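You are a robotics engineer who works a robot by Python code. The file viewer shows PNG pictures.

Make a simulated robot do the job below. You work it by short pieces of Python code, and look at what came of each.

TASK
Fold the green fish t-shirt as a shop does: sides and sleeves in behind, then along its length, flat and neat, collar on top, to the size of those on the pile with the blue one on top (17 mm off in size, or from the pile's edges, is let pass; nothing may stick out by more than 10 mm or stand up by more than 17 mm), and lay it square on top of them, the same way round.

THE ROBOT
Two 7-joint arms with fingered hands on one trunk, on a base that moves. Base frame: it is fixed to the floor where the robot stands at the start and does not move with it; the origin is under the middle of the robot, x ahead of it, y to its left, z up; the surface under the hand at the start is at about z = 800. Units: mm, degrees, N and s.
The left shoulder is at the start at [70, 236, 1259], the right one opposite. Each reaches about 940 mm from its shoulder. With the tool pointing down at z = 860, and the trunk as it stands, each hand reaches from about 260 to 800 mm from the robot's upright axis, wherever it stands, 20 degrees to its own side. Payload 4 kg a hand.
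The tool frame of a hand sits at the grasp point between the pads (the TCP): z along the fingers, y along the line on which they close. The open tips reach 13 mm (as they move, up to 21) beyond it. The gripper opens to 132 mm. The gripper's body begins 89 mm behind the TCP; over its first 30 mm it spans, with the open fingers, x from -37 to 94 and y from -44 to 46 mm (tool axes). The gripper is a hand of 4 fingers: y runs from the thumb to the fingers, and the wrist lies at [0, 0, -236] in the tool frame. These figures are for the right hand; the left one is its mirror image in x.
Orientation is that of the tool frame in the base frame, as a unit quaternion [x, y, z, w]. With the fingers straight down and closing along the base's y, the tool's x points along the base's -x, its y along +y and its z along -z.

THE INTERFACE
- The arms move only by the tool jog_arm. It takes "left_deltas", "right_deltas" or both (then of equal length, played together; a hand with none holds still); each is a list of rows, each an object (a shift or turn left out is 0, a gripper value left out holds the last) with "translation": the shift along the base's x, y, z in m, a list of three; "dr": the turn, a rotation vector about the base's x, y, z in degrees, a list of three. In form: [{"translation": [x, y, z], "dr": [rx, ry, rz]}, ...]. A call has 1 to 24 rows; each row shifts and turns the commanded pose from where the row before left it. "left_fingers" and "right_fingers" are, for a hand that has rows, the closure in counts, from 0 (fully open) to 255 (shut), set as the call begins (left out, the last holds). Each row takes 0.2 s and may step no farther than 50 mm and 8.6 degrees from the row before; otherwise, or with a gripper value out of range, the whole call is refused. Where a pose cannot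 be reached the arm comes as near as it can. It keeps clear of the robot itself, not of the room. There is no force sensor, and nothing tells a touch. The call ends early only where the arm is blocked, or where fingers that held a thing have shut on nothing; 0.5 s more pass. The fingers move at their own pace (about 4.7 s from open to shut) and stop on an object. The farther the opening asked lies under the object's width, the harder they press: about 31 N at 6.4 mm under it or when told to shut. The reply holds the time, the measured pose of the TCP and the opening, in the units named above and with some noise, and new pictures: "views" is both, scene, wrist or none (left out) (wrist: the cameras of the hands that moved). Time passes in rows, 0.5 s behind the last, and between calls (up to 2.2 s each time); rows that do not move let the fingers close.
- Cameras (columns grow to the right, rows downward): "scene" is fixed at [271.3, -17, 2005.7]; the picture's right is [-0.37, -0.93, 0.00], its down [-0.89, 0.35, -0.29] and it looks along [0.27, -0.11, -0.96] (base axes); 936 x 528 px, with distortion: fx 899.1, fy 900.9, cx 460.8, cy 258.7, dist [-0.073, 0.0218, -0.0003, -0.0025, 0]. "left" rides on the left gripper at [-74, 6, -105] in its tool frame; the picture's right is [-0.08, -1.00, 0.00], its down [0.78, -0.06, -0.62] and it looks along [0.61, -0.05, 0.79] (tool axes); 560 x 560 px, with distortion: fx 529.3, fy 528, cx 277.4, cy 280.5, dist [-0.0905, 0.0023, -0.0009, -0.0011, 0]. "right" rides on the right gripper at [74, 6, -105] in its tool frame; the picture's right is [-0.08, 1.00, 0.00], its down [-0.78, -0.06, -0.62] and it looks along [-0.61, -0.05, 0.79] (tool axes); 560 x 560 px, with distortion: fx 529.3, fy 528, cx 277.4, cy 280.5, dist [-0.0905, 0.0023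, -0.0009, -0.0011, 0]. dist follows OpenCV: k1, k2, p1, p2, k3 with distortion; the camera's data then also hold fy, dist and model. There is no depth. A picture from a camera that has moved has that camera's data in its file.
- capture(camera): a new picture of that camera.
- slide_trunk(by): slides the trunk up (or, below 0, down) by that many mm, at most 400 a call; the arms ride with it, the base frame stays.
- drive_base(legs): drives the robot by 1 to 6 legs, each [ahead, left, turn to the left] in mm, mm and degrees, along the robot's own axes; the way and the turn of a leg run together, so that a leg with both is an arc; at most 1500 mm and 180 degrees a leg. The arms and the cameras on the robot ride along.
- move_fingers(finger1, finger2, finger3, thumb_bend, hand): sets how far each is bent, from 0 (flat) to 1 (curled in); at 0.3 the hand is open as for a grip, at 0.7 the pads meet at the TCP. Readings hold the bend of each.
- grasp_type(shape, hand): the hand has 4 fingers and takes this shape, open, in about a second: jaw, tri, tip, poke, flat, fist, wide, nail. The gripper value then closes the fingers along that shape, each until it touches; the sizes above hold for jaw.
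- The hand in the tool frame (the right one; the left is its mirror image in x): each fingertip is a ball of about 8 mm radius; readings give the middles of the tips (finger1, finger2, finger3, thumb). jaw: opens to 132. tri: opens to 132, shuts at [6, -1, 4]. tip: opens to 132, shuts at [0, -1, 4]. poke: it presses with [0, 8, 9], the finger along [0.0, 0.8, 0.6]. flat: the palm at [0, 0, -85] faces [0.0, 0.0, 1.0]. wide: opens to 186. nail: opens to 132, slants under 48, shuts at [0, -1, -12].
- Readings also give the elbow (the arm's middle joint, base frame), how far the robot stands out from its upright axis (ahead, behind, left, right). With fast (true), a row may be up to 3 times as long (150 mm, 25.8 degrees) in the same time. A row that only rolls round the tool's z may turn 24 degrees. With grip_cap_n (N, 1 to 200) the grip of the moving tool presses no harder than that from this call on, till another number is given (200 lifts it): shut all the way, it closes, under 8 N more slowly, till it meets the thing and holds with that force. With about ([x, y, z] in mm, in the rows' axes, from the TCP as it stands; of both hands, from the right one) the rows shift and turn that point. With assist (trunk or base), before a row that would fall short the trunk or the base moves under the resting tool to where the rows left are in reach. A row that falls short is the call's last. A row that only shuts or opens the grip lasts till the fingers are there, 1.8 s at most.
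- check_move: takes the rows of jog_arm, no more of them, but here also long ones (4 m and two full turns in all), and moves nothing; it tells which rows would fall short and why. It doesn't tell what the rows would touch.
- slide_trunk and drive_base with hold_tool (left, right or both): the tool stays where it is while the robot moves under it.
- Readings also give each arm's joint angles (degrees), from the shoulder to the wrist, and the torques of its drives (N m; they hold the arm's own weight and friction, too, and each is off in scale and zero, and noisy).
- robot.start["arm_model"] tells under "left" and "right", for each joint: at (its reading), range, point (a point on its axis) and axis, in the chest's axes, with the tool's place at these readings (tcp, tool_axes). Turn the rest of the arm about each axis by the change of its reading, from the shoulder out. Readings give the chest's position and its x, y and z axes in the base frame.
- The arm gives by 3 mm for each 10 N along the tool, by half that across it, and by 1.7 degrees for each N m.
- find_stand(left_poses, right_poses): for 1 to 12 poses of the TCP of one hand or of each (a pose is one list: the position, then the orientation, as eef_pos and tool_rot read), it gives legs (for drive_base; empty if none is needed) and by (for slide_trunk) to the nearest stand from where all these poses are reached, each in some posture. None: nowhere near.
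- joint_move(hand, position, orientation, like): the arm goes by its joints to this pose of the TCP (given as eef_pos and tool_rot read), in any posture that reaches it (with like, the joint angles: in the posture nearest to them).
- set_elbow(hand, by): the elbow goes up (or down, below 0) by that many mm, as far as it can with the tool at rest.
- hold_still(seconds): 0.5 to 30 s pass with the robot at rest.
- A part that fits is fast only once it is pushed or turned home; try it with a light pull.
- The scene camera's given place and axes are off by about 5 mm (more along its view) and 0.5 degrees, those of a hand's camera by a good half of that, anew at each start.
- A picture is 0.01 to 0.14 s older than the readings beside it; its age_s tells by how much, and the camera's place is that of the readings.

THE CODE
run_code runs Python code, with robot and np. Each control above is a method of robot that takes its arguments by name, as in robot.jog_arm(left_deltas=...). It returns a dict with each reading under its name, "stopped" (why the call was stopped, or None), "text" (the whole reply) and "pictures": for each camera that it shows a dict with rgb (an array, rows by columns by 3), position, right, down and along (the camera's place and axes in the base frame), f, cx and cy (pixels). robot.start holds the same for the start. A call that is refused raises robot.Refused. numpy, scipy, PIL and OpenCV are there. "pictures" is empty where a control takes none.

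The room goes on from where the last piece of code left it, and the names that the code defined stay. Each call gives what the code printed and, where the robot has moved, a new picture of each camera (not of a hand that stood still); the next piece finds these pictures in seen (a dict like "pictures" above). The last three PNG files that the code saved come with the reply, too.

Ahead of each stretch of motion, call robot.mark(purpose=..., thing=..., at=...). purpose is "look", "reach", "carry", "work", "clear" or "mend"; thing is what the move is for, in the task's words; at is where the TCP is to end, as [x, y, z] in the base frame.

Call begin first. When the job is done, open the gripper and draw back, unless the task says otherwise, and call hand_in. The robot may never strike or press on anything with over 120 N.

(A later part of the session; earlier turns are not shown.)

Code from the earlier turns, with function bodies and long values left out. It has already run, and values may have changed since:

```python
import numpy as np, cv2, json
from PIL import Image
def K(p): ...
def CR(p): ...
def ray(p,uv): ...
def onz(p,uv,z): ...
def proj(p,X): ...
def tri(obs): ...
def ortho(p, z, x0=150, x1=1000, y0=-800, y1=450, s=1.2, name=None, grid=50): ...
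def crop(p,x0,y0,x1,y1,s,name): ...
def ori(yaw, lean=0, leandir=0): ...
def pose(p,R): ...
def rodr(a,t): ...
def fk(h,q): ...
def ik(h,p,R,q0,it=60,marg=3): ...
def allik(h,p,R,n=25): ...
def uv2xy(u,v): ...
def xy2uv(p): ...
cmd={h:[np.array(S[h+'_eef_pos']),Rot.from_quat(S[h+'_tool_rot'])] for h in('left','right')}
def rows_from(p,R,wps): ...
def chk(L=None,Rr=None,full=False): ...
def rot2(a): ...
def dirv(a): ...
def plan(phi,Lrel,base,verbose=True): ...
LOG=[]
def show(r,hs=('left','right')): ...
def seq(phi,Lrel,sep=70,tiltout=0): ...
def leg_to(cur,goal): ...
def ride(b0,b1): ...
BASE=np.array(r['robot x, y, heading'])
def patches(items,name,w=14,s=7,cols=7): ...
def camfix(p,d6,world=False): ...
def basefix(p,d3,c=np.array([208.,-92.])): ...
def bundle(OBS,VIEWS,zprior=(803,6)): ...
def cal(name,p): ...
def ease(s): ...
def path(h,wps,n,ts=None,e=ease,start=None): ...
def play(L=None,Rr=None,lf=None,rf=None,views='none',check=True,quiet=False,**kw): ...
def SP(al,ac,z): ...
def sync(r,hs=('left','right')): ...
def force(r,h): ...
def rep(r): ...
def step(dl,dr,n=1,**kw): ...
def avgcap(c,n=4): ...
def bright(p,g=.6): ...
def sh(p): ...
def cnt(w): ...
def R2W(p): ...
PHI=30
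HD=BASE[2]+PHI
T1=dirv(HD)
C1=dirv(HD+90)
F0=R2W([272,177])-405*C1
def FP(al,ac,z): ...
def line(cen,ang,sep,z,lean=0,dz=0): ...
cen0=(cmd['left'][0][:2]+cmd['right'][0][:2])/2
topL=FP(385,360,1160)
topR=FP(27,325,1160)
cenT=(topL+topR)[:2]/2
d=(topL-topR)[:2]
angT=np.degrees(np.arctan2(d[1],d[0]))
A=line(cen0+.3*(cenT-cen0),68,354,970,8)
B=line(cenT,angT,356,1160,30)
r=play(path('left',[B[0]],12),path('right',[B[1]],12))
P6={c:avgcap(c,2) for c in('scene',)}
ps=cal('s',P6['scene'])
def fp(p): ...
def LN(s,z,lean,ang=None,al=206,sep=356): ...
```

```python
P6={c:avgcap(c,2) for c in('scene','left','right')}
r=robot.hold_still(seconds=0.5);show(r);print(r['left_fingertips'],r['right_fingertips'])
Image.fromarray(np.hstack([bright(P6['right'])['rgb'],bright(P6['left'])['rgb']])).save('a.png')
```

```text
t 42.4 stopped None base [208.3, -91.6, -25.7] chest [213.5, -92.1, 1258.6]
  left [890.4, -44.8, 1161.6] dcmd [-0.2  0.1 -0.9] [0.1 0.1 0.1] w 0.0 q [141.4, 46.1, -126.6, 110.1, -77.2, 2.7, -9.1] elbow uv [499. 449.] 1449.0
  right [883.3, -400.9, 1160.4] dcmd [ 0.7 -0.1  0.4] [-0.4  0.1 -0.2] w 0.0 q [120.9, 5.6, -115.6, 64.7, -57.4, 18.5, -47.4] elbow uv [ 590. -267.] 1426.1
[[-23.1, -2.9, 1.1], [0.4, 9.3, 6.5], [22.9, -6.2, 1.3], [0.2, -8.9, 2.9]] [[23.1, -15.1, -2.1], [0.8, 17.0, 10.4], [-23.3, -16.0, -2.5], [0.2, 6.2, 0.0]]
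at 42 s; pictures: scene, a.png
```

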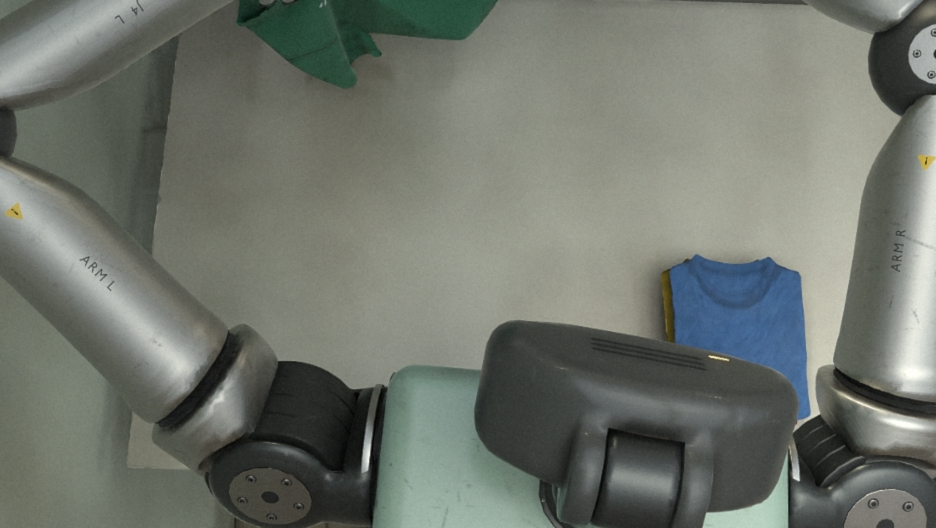

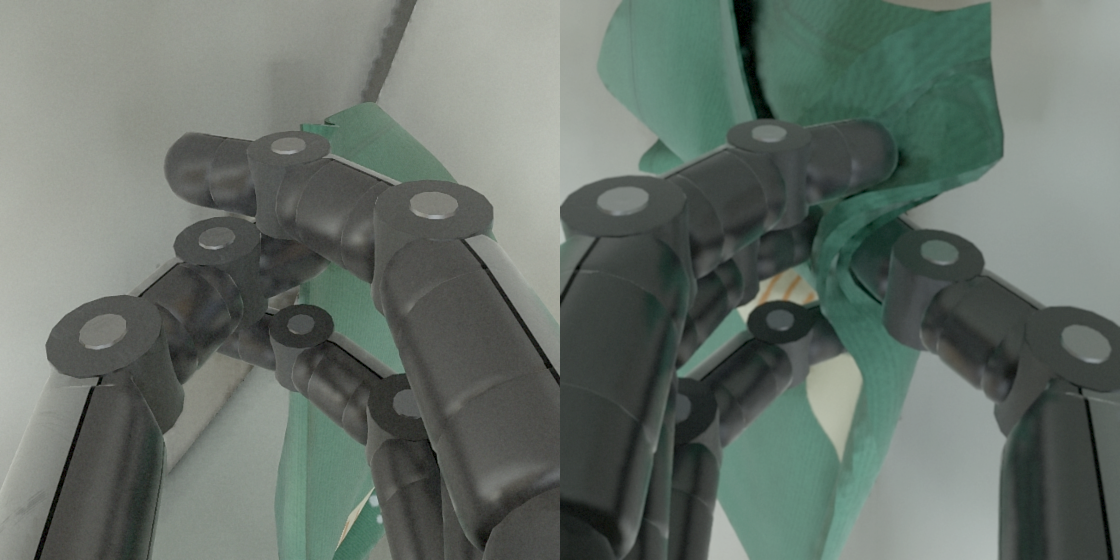

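```python
ps=cal('s',seen['scene']);pr=cal('r',P6['right'])
pL,pR=cmd['left'][0],cmd['right'][0];cc=(pL-pR)[:2]/np.linalg.norm((pL-pR)[:2]);nn=np.array([cc[1],-cc[0],0])
def onplane(p,uv,off=0):
    d=ray(p,uv);t=((pR-p['position'])@nn+off)/(d@nn);X=p['position']+t*d
    return ((X-pR)[:2]@cc+27).round(0),(X[2]-pR[2]).round(0)
for uvp in [(370,34),(420,37),(465,39),(480,22),(497,1),(542,1),(348,87),(381,54),(238,22)]:
    print(uvp,[onplane(ps,uvp,o) for o in(-20,0,20)])
crop(bright(P6['right']),230,60,560,560,2.3,'a.png')
```

```text
(370, 34) [(np.float64(294.0), np.float64(-163.0)), (np.float64(291.0), np.float64(-196.0)), (np.float64(288.0), np.float64(-230.0))]
(420, 37) [(np.float64(229.0), np.float64(-207.0)), (np.float64(223.0), np.float64(-242.0)), (np.float64(218.0), np.float64(-277.0))]
(465, 39) [(np.float64(165.0), np.float64(-249.0)), (np.float64(157.0), np.float64(-285.0)), (np.float64(149.0), np.float64(-322.0))]
(480, 22) [(np.float64(144.0), np.float64(-217.0)), (np.float64(135.0), np.float64(-252.0)), (np.float64(127.0), np.float64(-287.0))]
(497, 1) [(np.float64(121.0), np.float64(-178.0)), (np.float64(112.0), np.float64(-212.0)), (np.float64(103.0), np.float64(-246.0))]
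(542, 1) [(np.float64(54.0), np.float64(-212.0)), (np.float64(43.0), np.float64(-248.0)), (np.float64(31.0), np.float64(-283.0))]
(348, 87) [(np.float64(337.0), np.float64(-278.0)), (np.float64(335.0), np.float64(-316.0)), (np.float64(333.0), np.float64(-353.0))]
(381, 54) [(np.float64(284.0), np.float64(-219.0)), (np.float64(280.0), np.float64(-255.0)), (np.float64(277.0), np.float64(-290.0))]
(238, 22) [(np.float64(442.0), np.float64(-52.0)), (np.float64(444.0), np.float64(-82.0)), (np.float64(445.0), np.float64(-111.0))]
at 42 s; pictures: a.png
```

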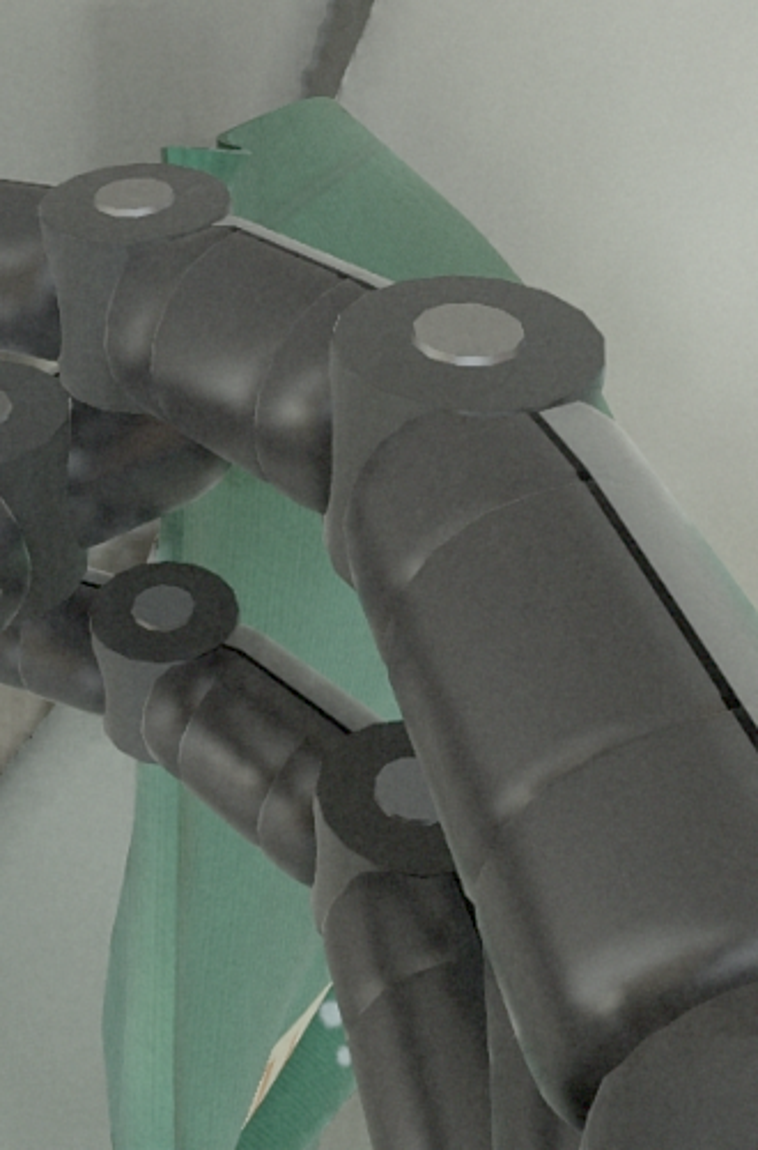

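```python
def wrist_tq(r): print([r[h+'_joint torques'][4:] for h in('left','right')])
wrist_tq(r);wrist_tq(LOG[-2])
r=step(np.r_[cc*3.5,0],np.r_[-cc*3.5,0],n=3);wrist_tq(r);print(r['left_fingertips'],r['right_fingertips'])
```

```text
[[-0.08, -0.57, 0.02], [0.81, -0.69, -0.48]]
[[-0.46, -0.68, 0.1], [0.62, -0.92, -0.46]]
[[-0.28, -0.54, 0.05], [0.72, -0.81, -0.5]]
[[-23.1, -2.9, 1.1], [0.4, 9.3, 6.5], [22.7, -5.2, 0.8], [0.2, -8.9, 2.9]] [[23.1, -15.1, -2.1], [0.8, 17.0, 10.4], [-23.3, -16.0, -2.5], [0.2, 5.4, -0.2]]
at 44 s; pictures: scene, right, left
```

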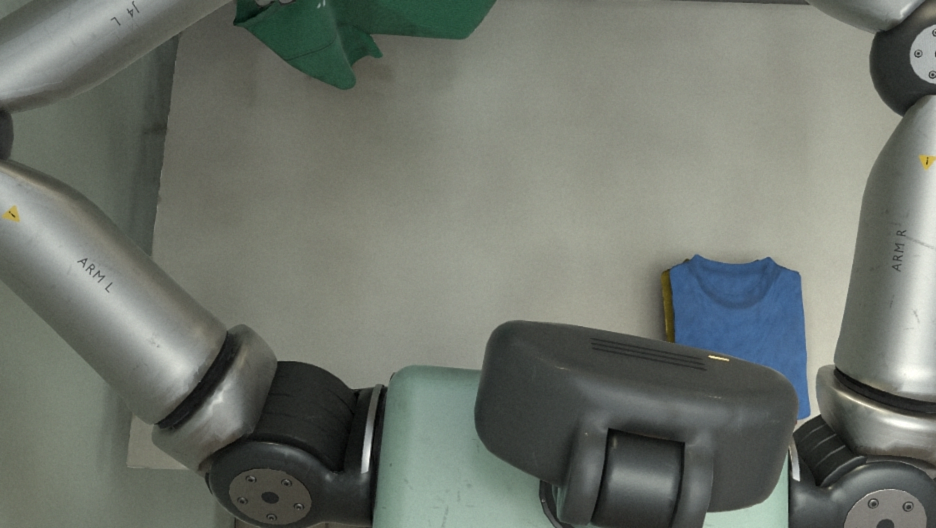

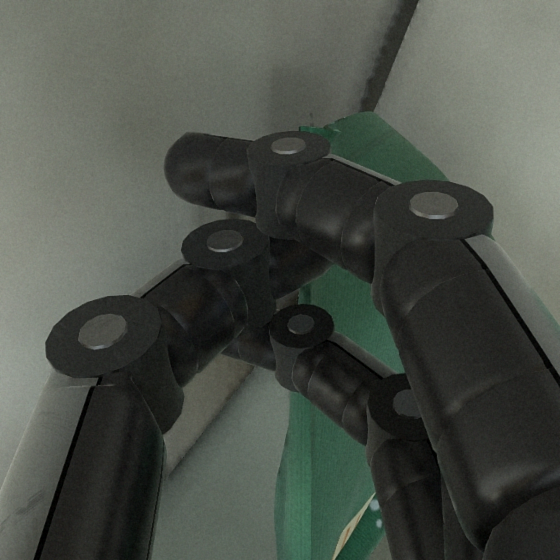

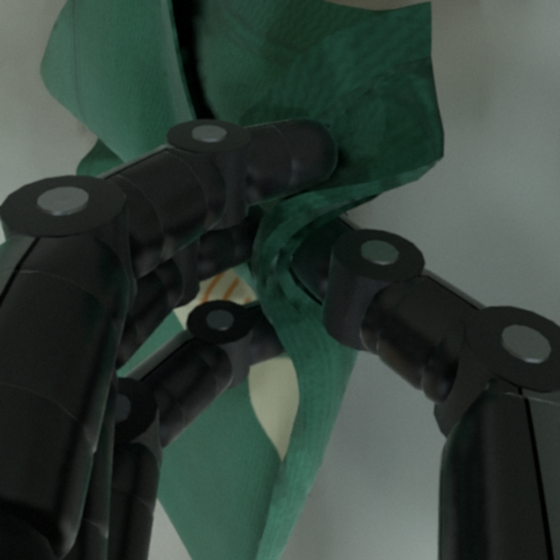

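```python
P7={c:avgcap(c,3) for c in('scene','left','right')}
ps=cal('s',P7['scene']);pr=cal('r',P7['right']);pl=cal('l',P7['left'])
pL,pR=cmd['left'][0],cmd['right'][0]
def loc(X): return np.array([(X-pR)[:2]@cc+27,(X-pR)@nn,X[2]-pR[2]]).round(0)
imr=bright(P7['right'])['rgb'].copy();iml=bright(P7['left'])['rgb'].copy()
for uvp,col in [((466,39),(255,0,0)),((494,1),(0,0,255)),((420,37),(255,0,255))]:
    d=ray(ps,uvp)
    for off in range(-60,61,20):
        X=ps['position']+d*((pR-ps['position'])@nn+off)/(d@nn)
        for im_,p_ in((imr,pr),(iml,pl)):
            q=proj(p_,X)[0]
            if abs(q).max()<2000: cv2.circle(im_,tuple(q.astype(int).tolist()),3,col,-1);cv2.putText(im_,str(off),(int(q[0])+4,int(q[1])),0,.35,col,1)
        print(uvp,loc(X),proj(pr,X)[0].round(0))
Image.fromarray(np.hstack([imr,iml])).resize((1792,896),Image.BICUBIC).save('a.png')
crop(bright(P7['scene'],.7),340,0,520,70,8,'b.png');crop(bright(P7['right']),270,80,470,220,6,'c.png')
```

```text
(466, 39) [ 182.  -60. -177.] [533. 327.]
(466, 39) [ 175.  -40. -213.] [514. 275.]
(466, 39) [ 167.  -20. -250.] [497. 232.]
(466, 39) [ 159.    0. -286.] [482. 194.]
(466, 39) [ 151.   20. -323.] [469. 161.]
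(466, 39) [ 144.   40. -359.] [457. 132.]
(466, 39) [ 136.   60. -395.] [447. 107.]
(494, 1) [ 147.  -60. -108.] [525. 362.]
(494, 1) [ 138.  -40. -142.] [501. 296.]
(494, 1) [ 129.  -20. -176.] [481. 240.]
(494, 1) [ 120.    0. -210.] [463. 193.]
(494, 1) [ 111.   20. -244.] [448. 153.]
(494, 1) [ 102.   40. -278.] [435. 119.]
(494, 1) [  93.   60. -311.] [423.  89.]
(420, 37) [ 244.  -60. -137.] [501. 436.]
(420, 37) [ 238.  -40. -172.] [484. 382.]
(420, 37) [ 232.  -20. -207.] [469. 335.]
(420, 37) [ 227.    0. -242.] [456. 295.]
(420, 37) [ 221.   20. -277.] [445. 259.]
(420, 37) [ 216.   40. -312.] [434. 228.]
(420, 37) [ 210.   60. -347.] [425. 200.]
at 46 s; pictures: a.png, b.png, c.png
```

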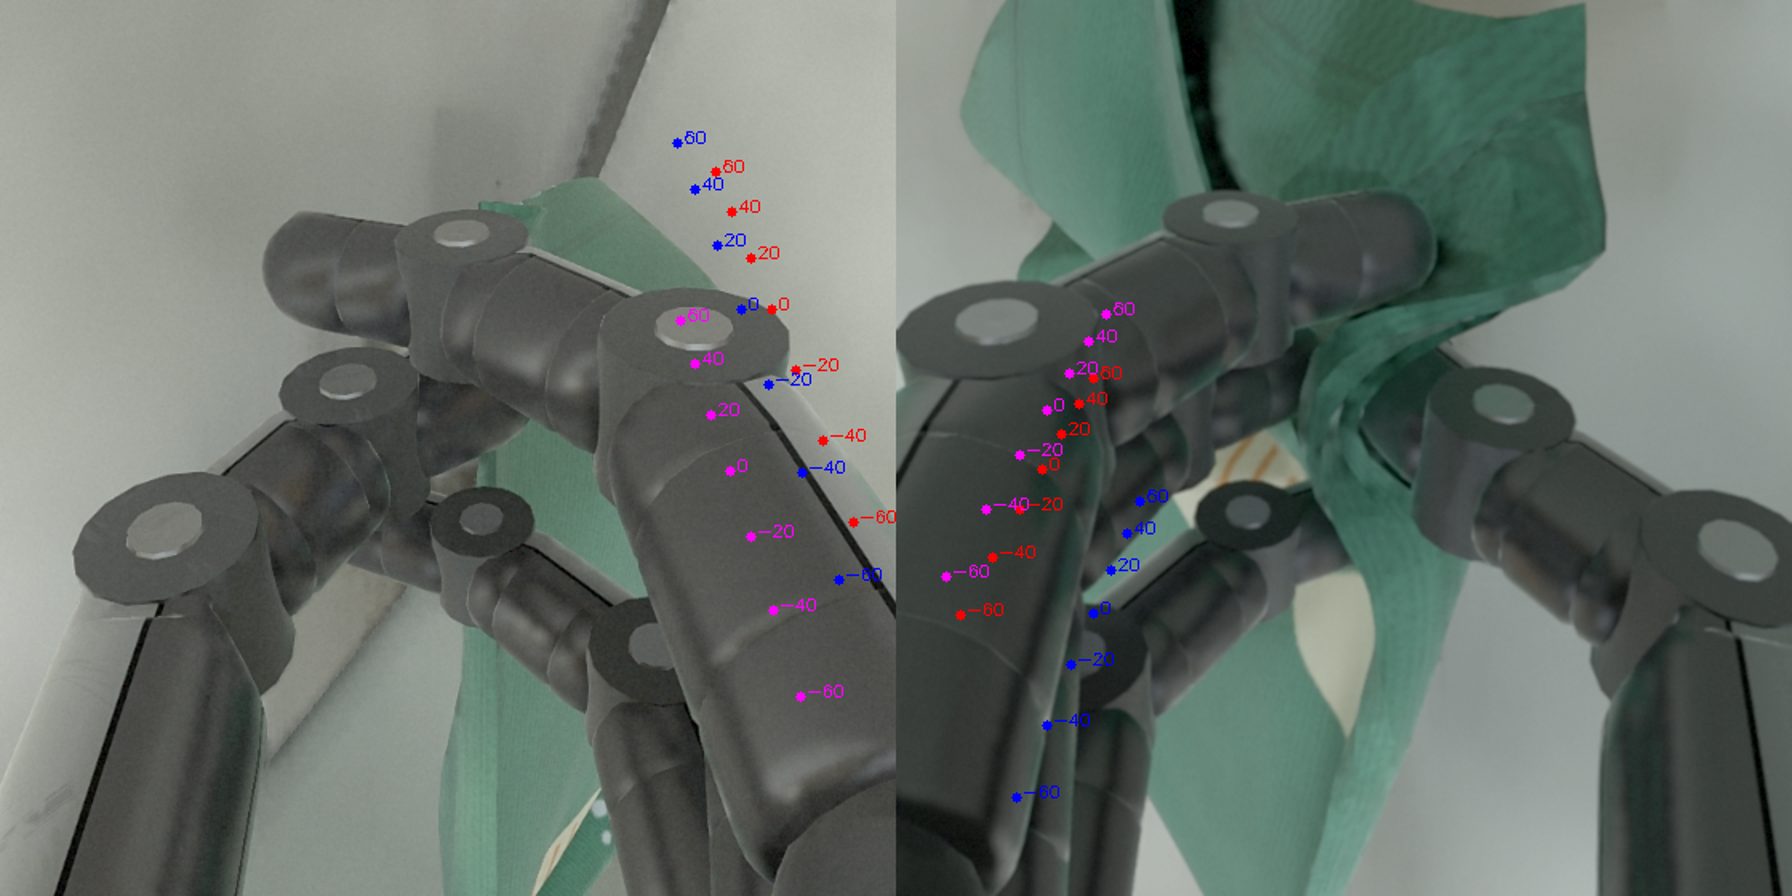

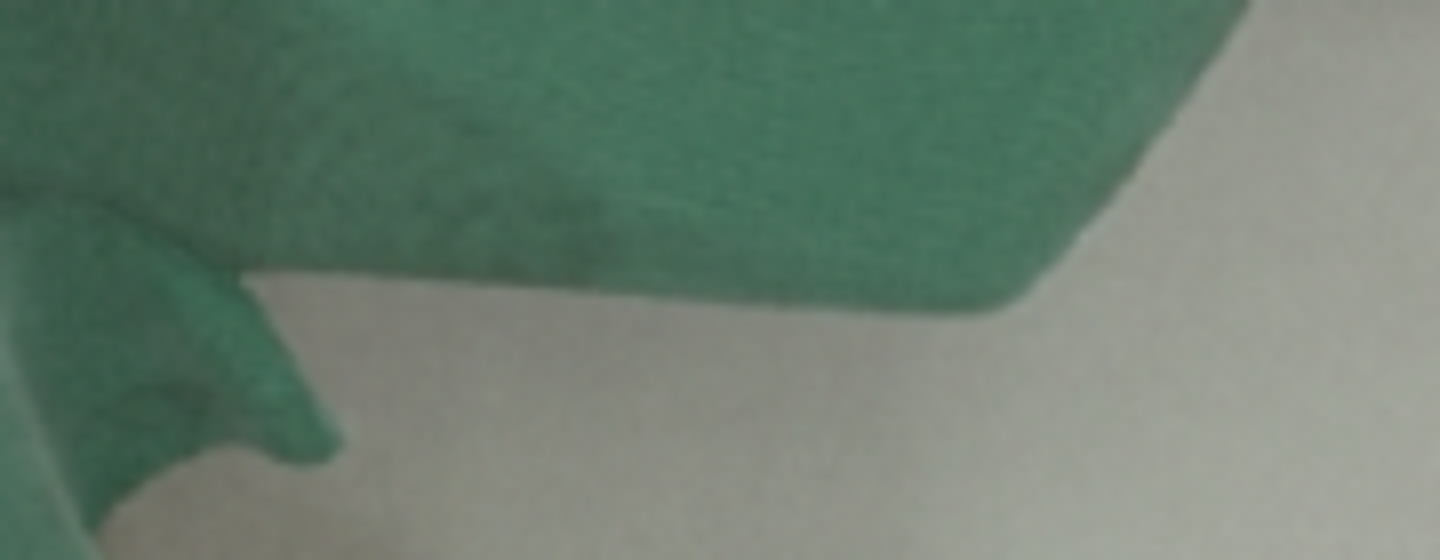

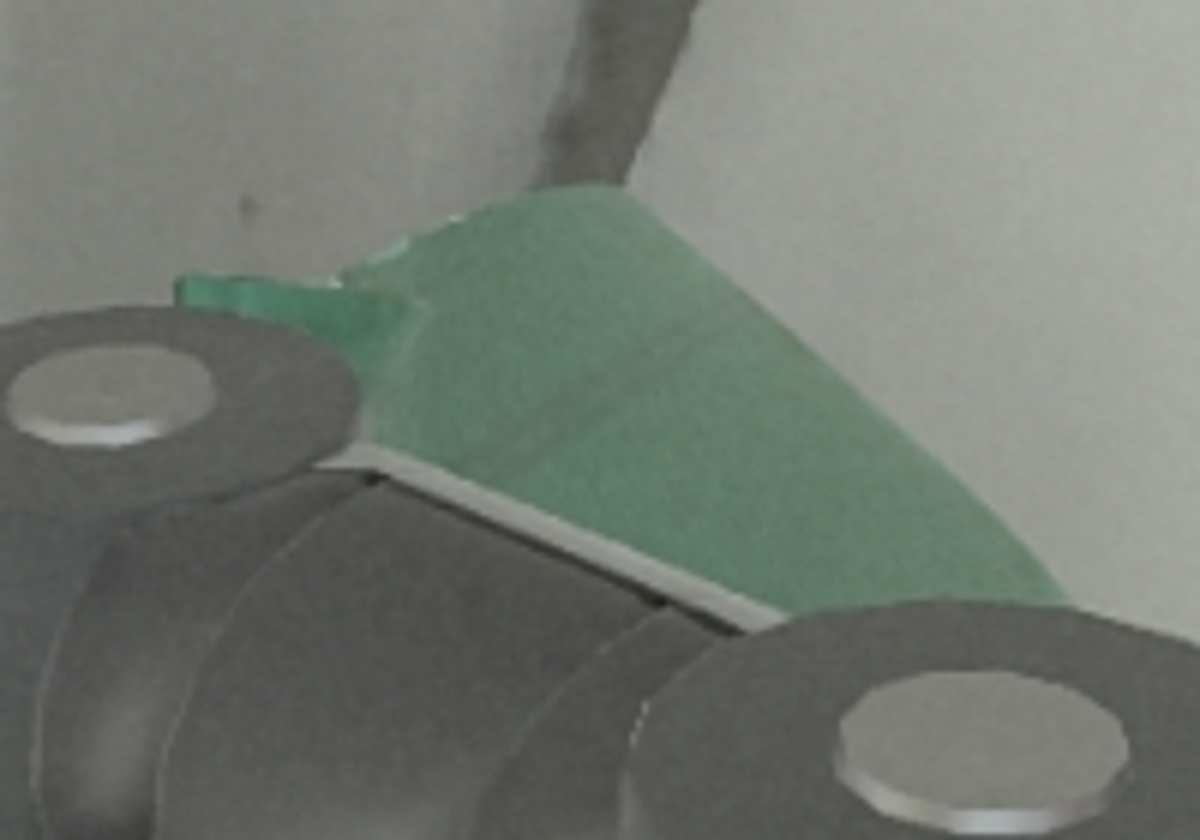

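```python
K_=[LN(298,1115,28,HD+86,sep=363),LN(245,1038,25,HD+88.5,sep=363),LN(150,938,21,sep=363)]
robot.mark(purpose='work',thing='green fish t-shirt',at=LN(0,834,15)[0][0].tolist())
ts=[0,.2,.53,1]
r=play(path('left',[k[0] for k in K_],14,ts),path('right',[k[1] for k in K_],14,ts));print(r['left_fingertips'],r['right_fingertips'])
```

```text
t 49.4 stopped None base [208.3, -91.6, -25.7] chest [212.7, -93.1, 1258.9]
  left [680.5, -57.3, 940.7] dcmd [-0.5 -1.   0.2] [ 0.3 -0.1 -0.1] w 0.0 q [119.1, 34.3, -129.6, 142.1, -72.0, -17.7, 41.1] elbow uv [592. 388.] 1388.0
  right [707.9, -418.6, 937.6] dcmd [-0.4 -0.4 -0.4] [-0.2  0.  -0.1] w 0.0 q [109.6, 26.3, -122.2, 104.6, -49.0, -4.4, -43.0] elbow uv [ 587. -390.] 1352.0
[[-23.1, -2.9, 1.1], [0.4, 9.3, 6.5], [22.7, -5.2, 1.1], [0.2, -8.9, 2.9]] [[23.1, -15.1, -2.1], [0.8, 17.0, 10.4], [-23.3, -16.0, -2.5], [0.2, 5.4, -0.2]]
at 50 s; pictures: scene, right, left
```

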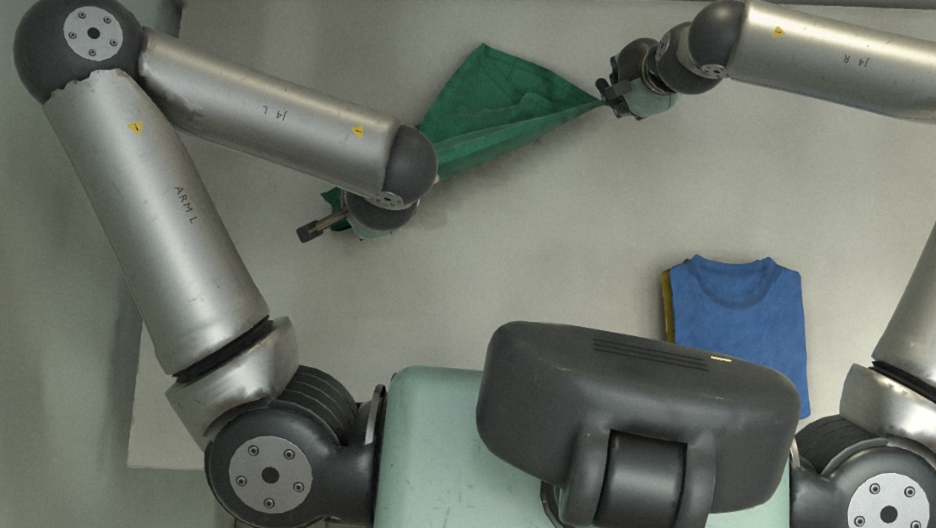

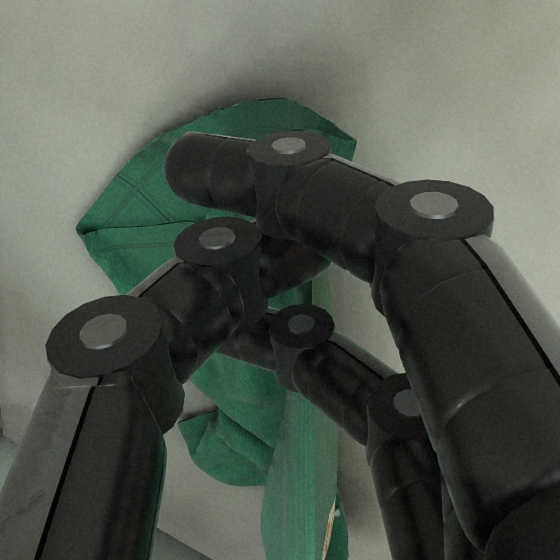

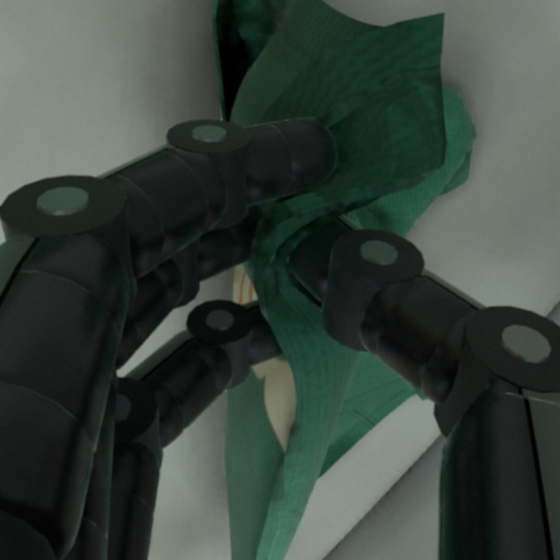

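```python
P8={c:avgcap(c,3) for c in('scene','left','right')}
crop(bright(P8['scene'],.7),400,20,640,200,6,'a.png');crop(bright(P8['right']),60,80,380,560,2.6,'b.png')
ps=cal('s',P8['scene']);pr=cal('r',P8['right'])
print(fp(onz(ps,(485,43),806)),fp(onz(pr,(77,230),806)),fp(onz(pr,(290,98),806)),fp(onz(pr,(178,424),806)),fp(onz(pr,(230,485),806)))
```

```text
[115.8 355. ] [135.  363.3] [ 35.3 198.1] [339.2 328.2] [421.7 288.2]
at 50 s; pictures: a.png, b.png
```

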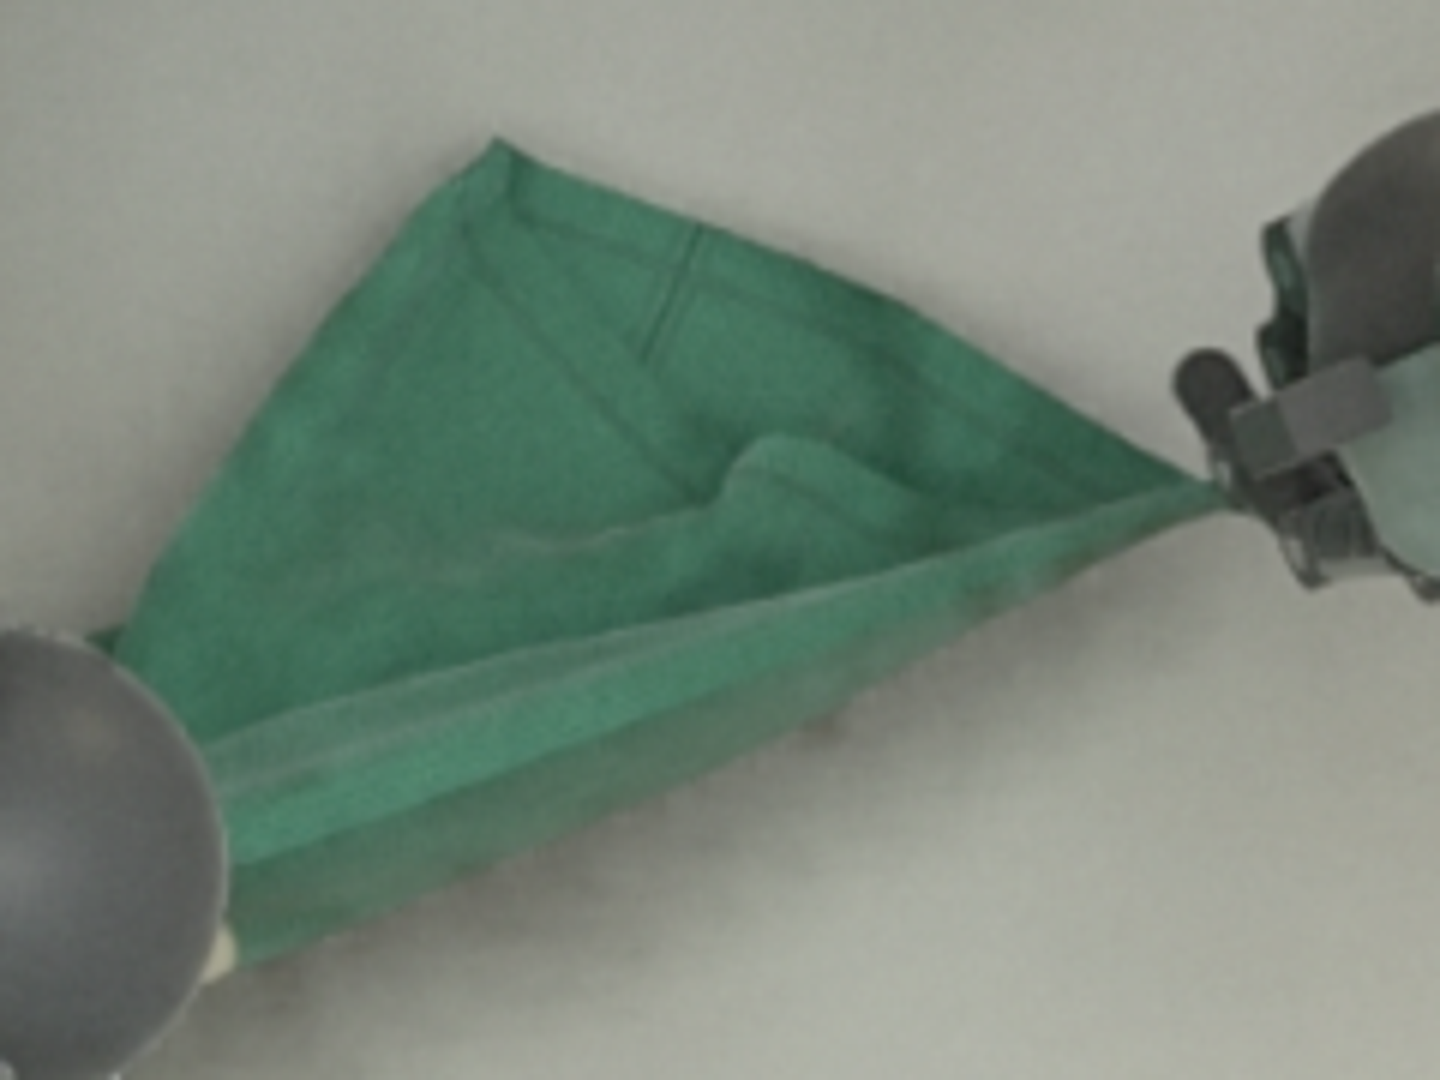

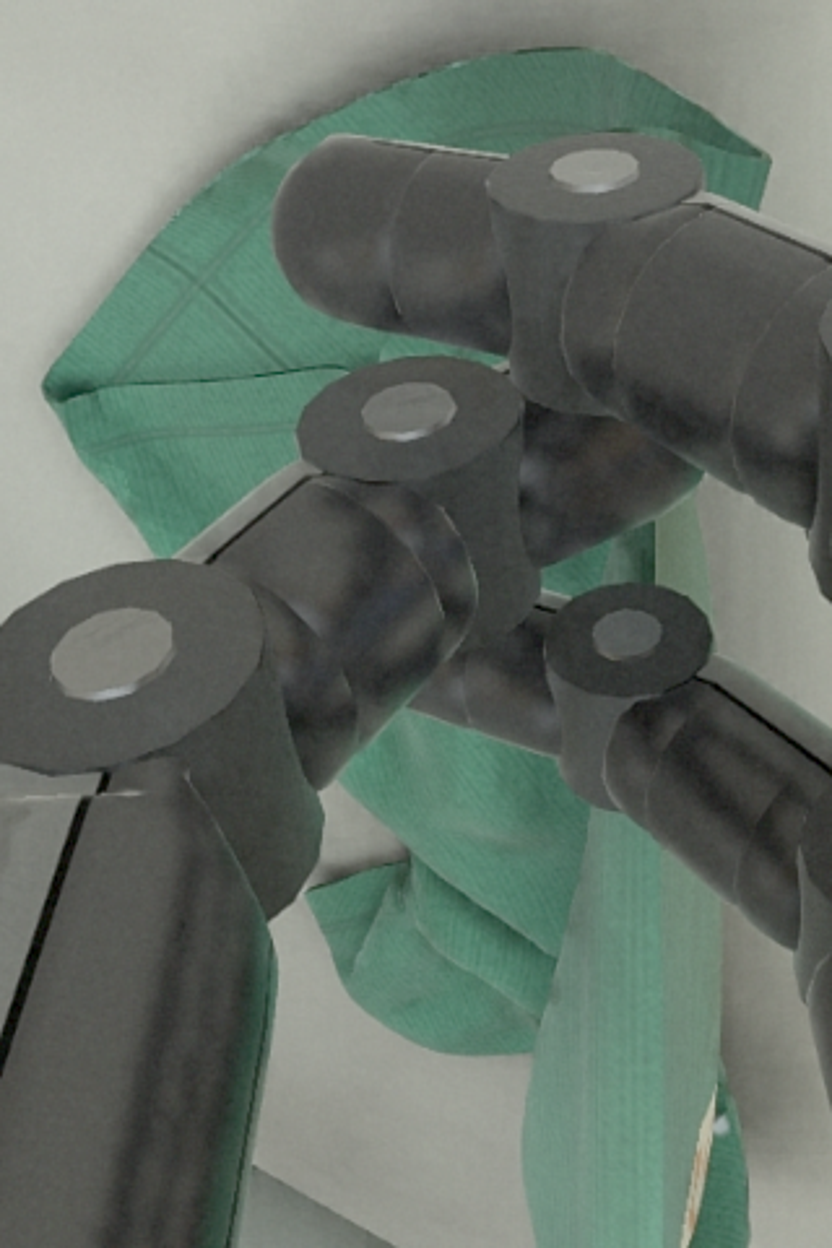

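```python
K_=[LN(70,868,14,sep=363),LN(0,836,8,sep=363)]
ts=[0,.57,1]
r=play(path('left',[k[0] for k in K_],10,ts),path('right',[k[1] for k in K_],10,ts));print(r['left_fingertips'],r['right_fingertips'])
```

```text
t 52.1 stopped None base [208.3, -91.6, -25.7] chest [212.5, -93.1, 1259.3]
  left [531.1, -68.5, 838.5] dcmd [-0.4 -1.   0. ] [ 0.2 -0.1 -0.1] w 0.0 q [92.2, 22.4, -123.9, 144.0, -75.3, -29.1, 59.4] elbow uv [647. 317.] 1255.2
  right [558.5, -430.2, 836.0] dcmd [-0.2 -0.7  0. ] [-0.  -0.2 -0.2] w 0.0 q [100.5, 34.5, -126.3, 117.1, -53.4, -11.7, -42.3] elbow uv [ 573. -436.] 1295.8
[[-23.3, -2.4, 1.9], [-0.5, 10.5, 7.6], [22.7, -5.2, 1.1], [0.2, -8.9, 2.9]] [[23.1, -15.1, -2.1], [-0.4, 16.9, 11.3], [-23.3, -16.0, -2.5], [0.3, 6.1, -0.5]]
at 52 s; pictures: scene, right, left
```

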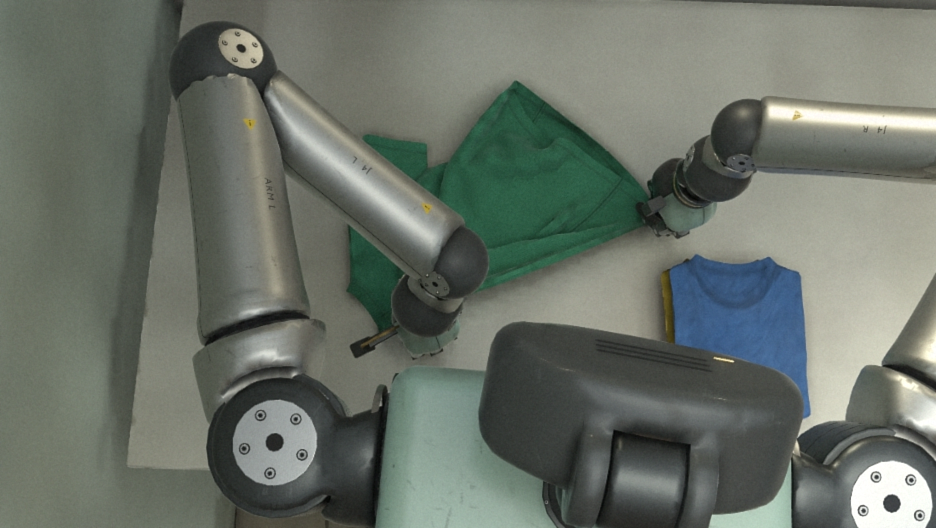

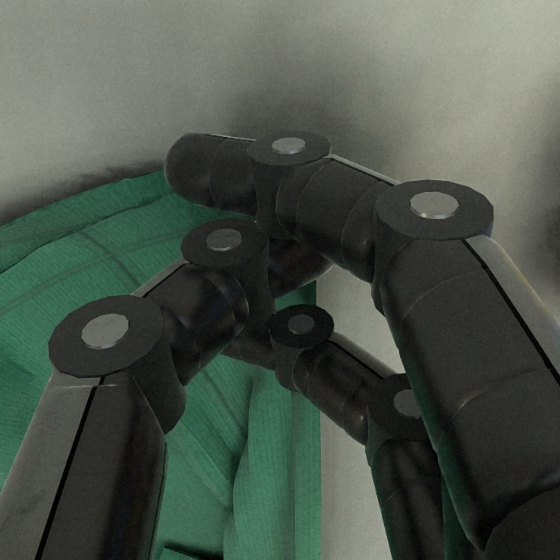

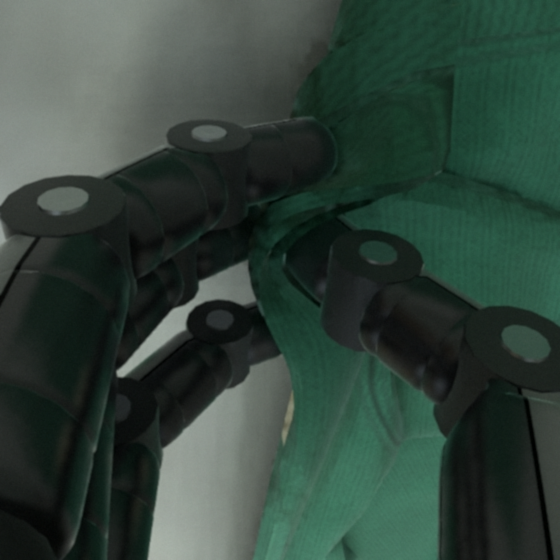

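```python
def fortho(p,z,a0=-60,a1=500,s0=-120,s1=400,s=2.5,name=None,grid=50,gam=.7,frame=None):
    # up = across (T), left = along (C)
    o0,cv_,tv=frame or (F0,C1,T1)
    H=int((s1-s0)*s);W=int((a1-a0)*s)
    Sg,Ag=np.meshgrid(s1-(np.arange(H)+.5)/s,a1-(np.arange(W)+.5)/s,indexing='ij')
    XY=o0+Ag.reshape(-1,1)*cv_+Sg.reshape(-1,1)*tv
    uv=proj(p,np.c_[XY,np.full(len(XY),z)]).astype(np.float32)
    o=np.ascontiguousarray(cv2.remap(bright(p,gam)['rgb'],uv[:,0].reshape(H,W),uv[:,1].reshape(H,W),cv2.INTER_CUBIC))
    if grid:
        for x in range(int(np.ceil(s0/grid))*grid,int(s1),grid):
            rr=int((s1-x)*s);cv2.putText(o,str(x),(2,rr+4),0,.45,(255,0,0),1)
            for y in range(int(np.ceil(a0/grid))*grid,int(a1),grid): cv2.drawMarker(o,(int((a1-y)*s),rr),(255,255,0),0,7,1)
        for y in range(int(np.ceil(a0/grid))*grid,int(a1),grid): cv2.putText(o,str(y),(int((a1-y)*s)-12,12),0,.45,(255,0,0),1)
    if name: Image.fromarray(o).save(name)
    return o
def contrast(o):
    g=o[...,1].astype(float);b=cv2.GaussianBlur(g,(0,0),14);k=np.clip(1+2.2*(g-b)/(b+10),0.3,2)
    return np.clip(o*k[...,None],0,255).astype(np.uint8)
P9={c:avgcap(c,8 if c=='scene' else 3) for c in('scene','left','right')}
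ps=cal('s',P9['scene'])
Image.fromarray(contrast(fortho(ps,808,s0=-60,s1=380,s=2.8))).save('a.png')
Image.fromarray(contrast(bright(P9['right'])['rgb'])).resize((1120,1120),Image.BICUBIC).save('b.png')
```

```text
at 52 s; pictures: a.png, b.png
```

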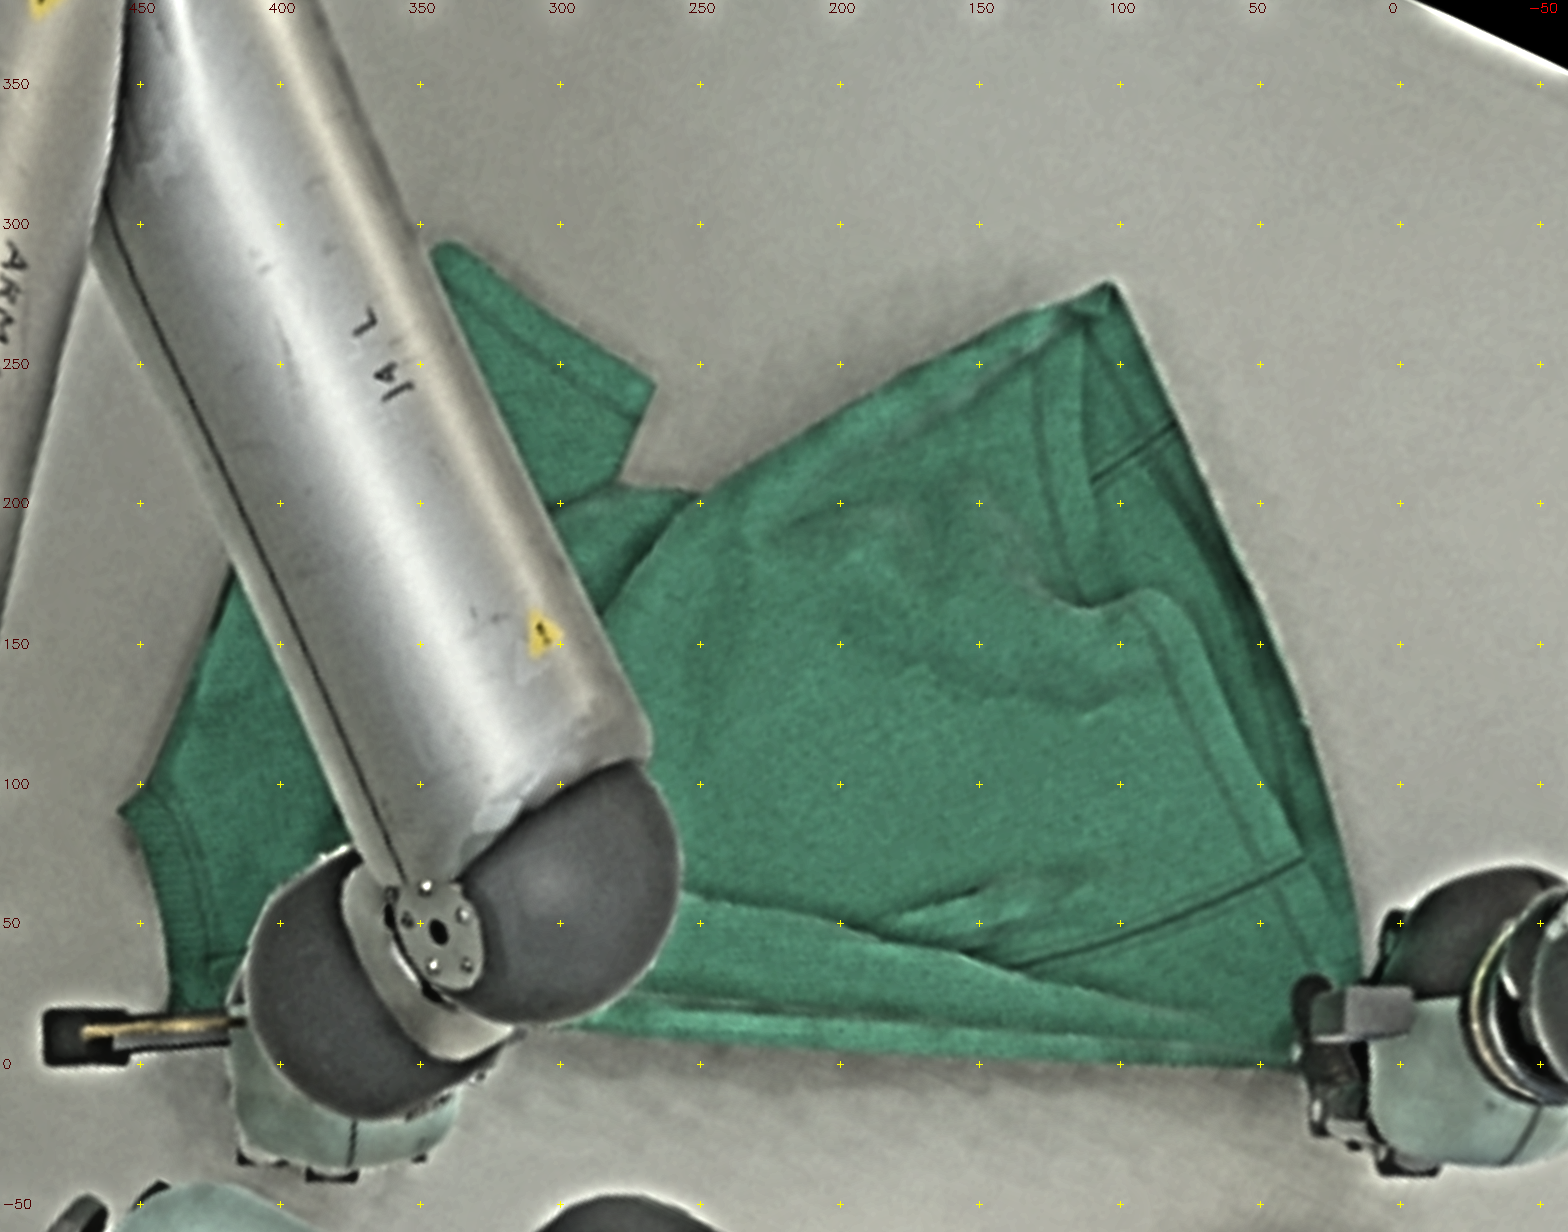

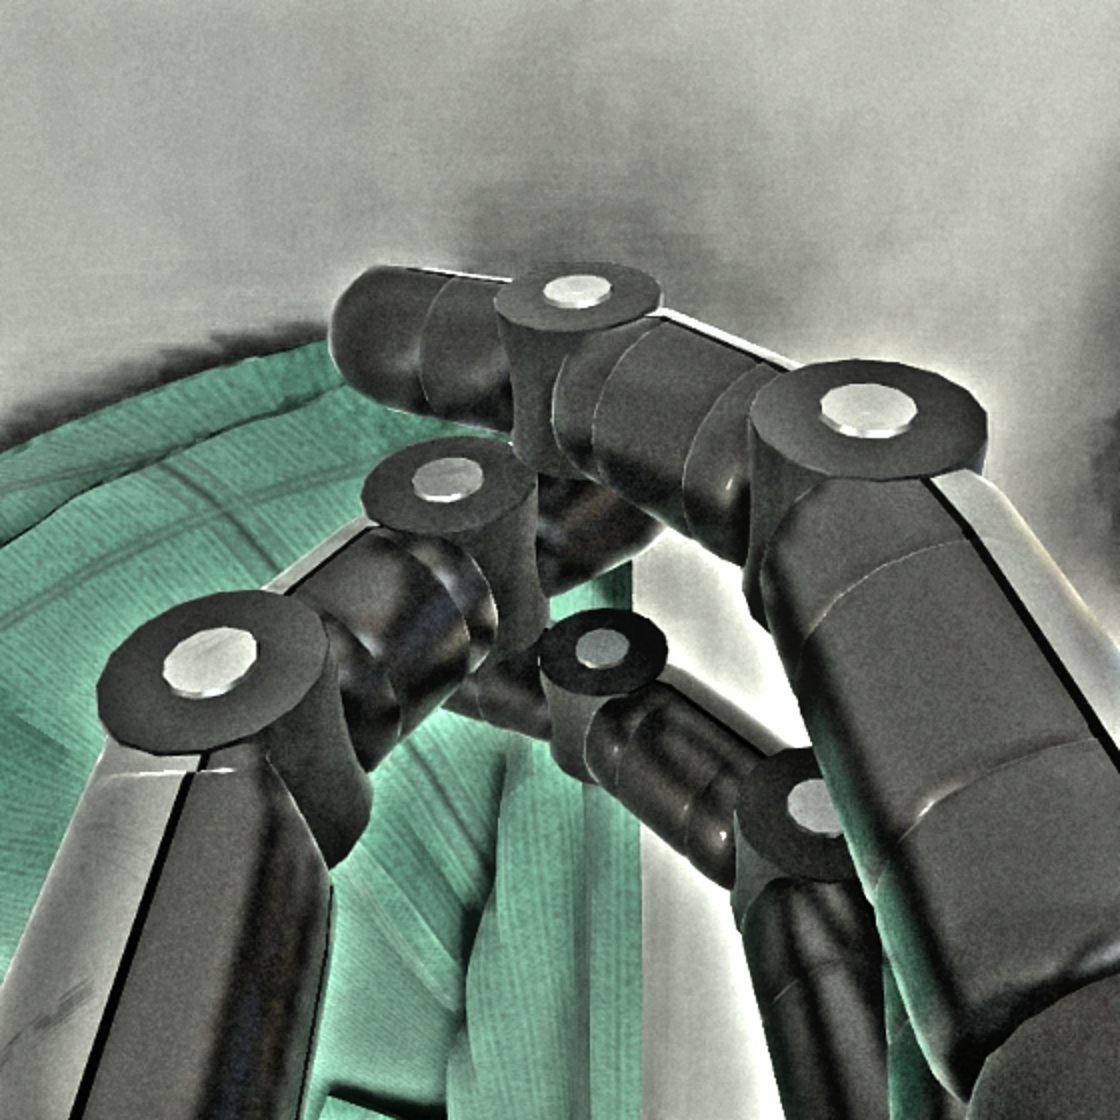

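```python
r=robot.hold_still(seconds=0.5) if False else r
robot.mark(purpose='clear',thing='green fish t-shirt',at=FP(385,0,880).tolist())
p0,R0l=cmd['left']
W=[(p0,R0l)]*6+path('left',[(p0+[0,0,45]+np.r_[T1*5,0],ori(HD+80)),(FP(260,170,960),ori(HD+35)),(FP(130,230,940),ori(HD+10))],16,ts=[0,.2,.65,1])
print(chk(L=W))
r=play(W,None,lf=cnt(40))
```

```text
left hand would fall short: row 8, 9, 10, 11 (row 8: joint 4, 5 at its end (1 is at the shoulder); short by 7.0 mm and 2.0 degrees; another posture of the arm reaches the last pose; with assist the robot looks for a place from which the rows are in reach)
Traceback (most recent call last):
  File "code35", line 7, in <module>
    r=play(W,None,lf=cnt(40))
  File "code15", line 20, in play
    if 'would fall short' in t: raise RuntimeError(t)
                                ^^^^^^^^^^^^^^^^^^^^^
RuntimeError: left hand would fall short: row 8, 9, 10, 11 (row 8: joint 4, 5 at its end (1 is at the shoulder); short by 7.0 mm and 2.0 degrees; another posture of the arm reaches the last pose; with assist the robot looks for a place from which the rows are in reach)
left fingertips at the last pose, as now bent (base frame): [[802.0, -303.0, 938.0], [777.0, -297.0, 933.0], [759.0, -318.0, 939.0], [782.0, -316.0, 937.0]]
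at 52 s; pictures: scene
```

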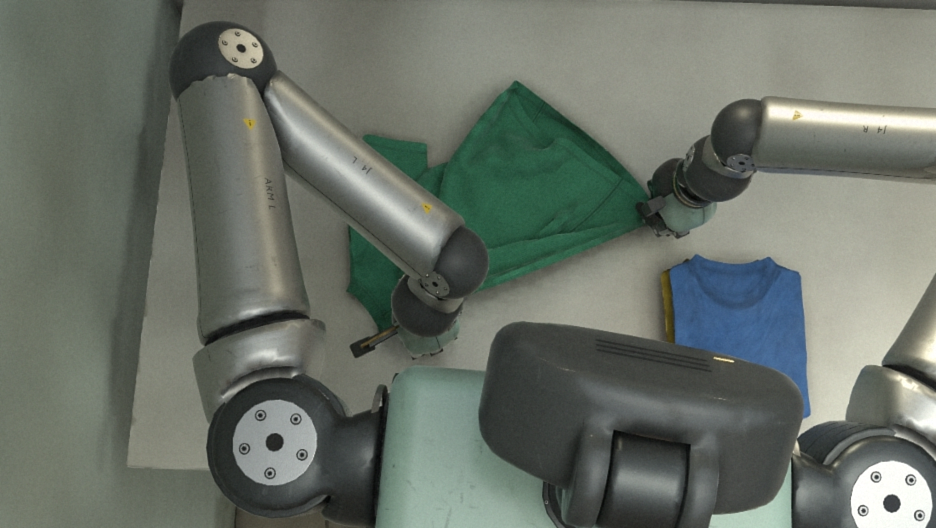

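```python
W=[(p0,R0l)]*6+path('left',[(p0+[0,0,35]+np.r_[T1*5,0],ori(HD+84,-2,HD)),(FP(280,150,950),ori(HD+40)),(FP(150,240,950),ori(HD+10))],17,ts=[0,.22,.65,1])
print(chk(L=W))
r=play(W,None,lf=cnt(40))
```

```text
every row is in reach
Traceback (most recent call last):
  File "code36", line 4, in <module>
    r=play(W,None,lf=cnt(40))
  File "code15", line 21, in play
    r=robot.jog_arm(views=views,**a,**kw)
Refused: row 14 steps farther than a row can; nothing moved
at 52 s; pictures: scene
```

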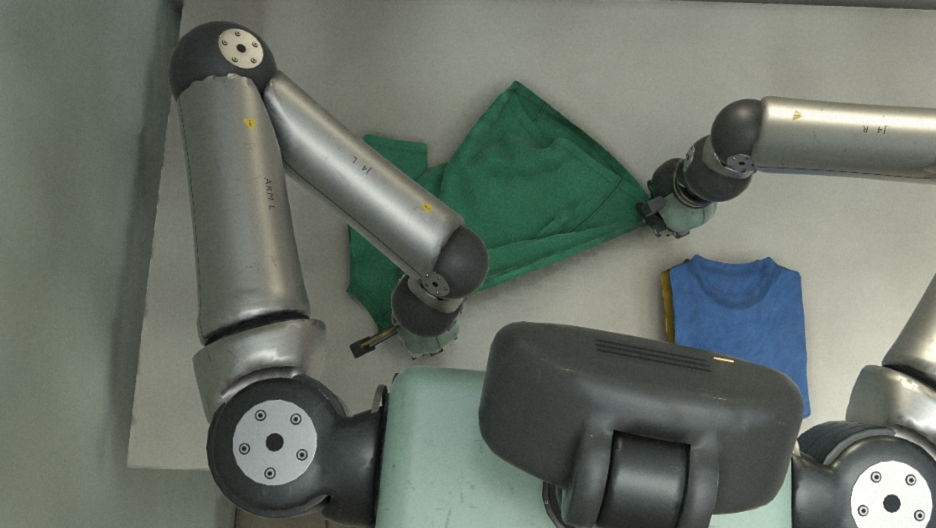

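```python
def trap(s,a=.25):
    s=np.asarray(s,float);v=1/(1-a)
    return np.where(s<a,v*s*s/(2*a),np.where(s>1-a,1-v*(1-s)**2/(2*a),v*(s-a/2)))
def steps(h,W):
    rw=rows_from(*cmd[h],W);return round(max(np.linalg.norm(x['translation']) for x in rw)*1000),round(max(np.linalg.norm(x['dr']) for x in rw),1)
W=[(p0,R0l)]*6+path('left',[(p0+[0,0,35]+np.r_[T1*5,0],ori(HD+84,-2,HD)),(FP(320,110,940),ori(HD+52)),(FP(250,250,980),ori(HD+15))],17,ts=[0,.2,.58,1],e=trap)
print(steps('left',W))
r=play(W,None,lf=cnt(40))
```

```text
(35, np.float64(7.6))
t 58.5 stopped None base [208.3, -91.6, -25.7] chest [212.9, -93.5, 1259.4]
  left [790.3, -186.1, 979.6] dcmd [-0.8 -0.2 -0.4] [ 0.  -0.1 -0.2] w 41.1 q [113.0, 27.1, -119.2, 94.3, -70.3, 18.7, -70.0] elbow uv [619. 344.] 1371.0
  right [558.4, -430.5, 836.4] dcmd [-0.3 -1.   0.4] [ 0.  -0.1 -0.1] w 0.0 q [100.8, 34.4, -126.6, 117.3, -53.3, -11.7, -42.1] elbow uv [ 573. -436.] 1298.0
at 59 s; pictures: scene, left
```

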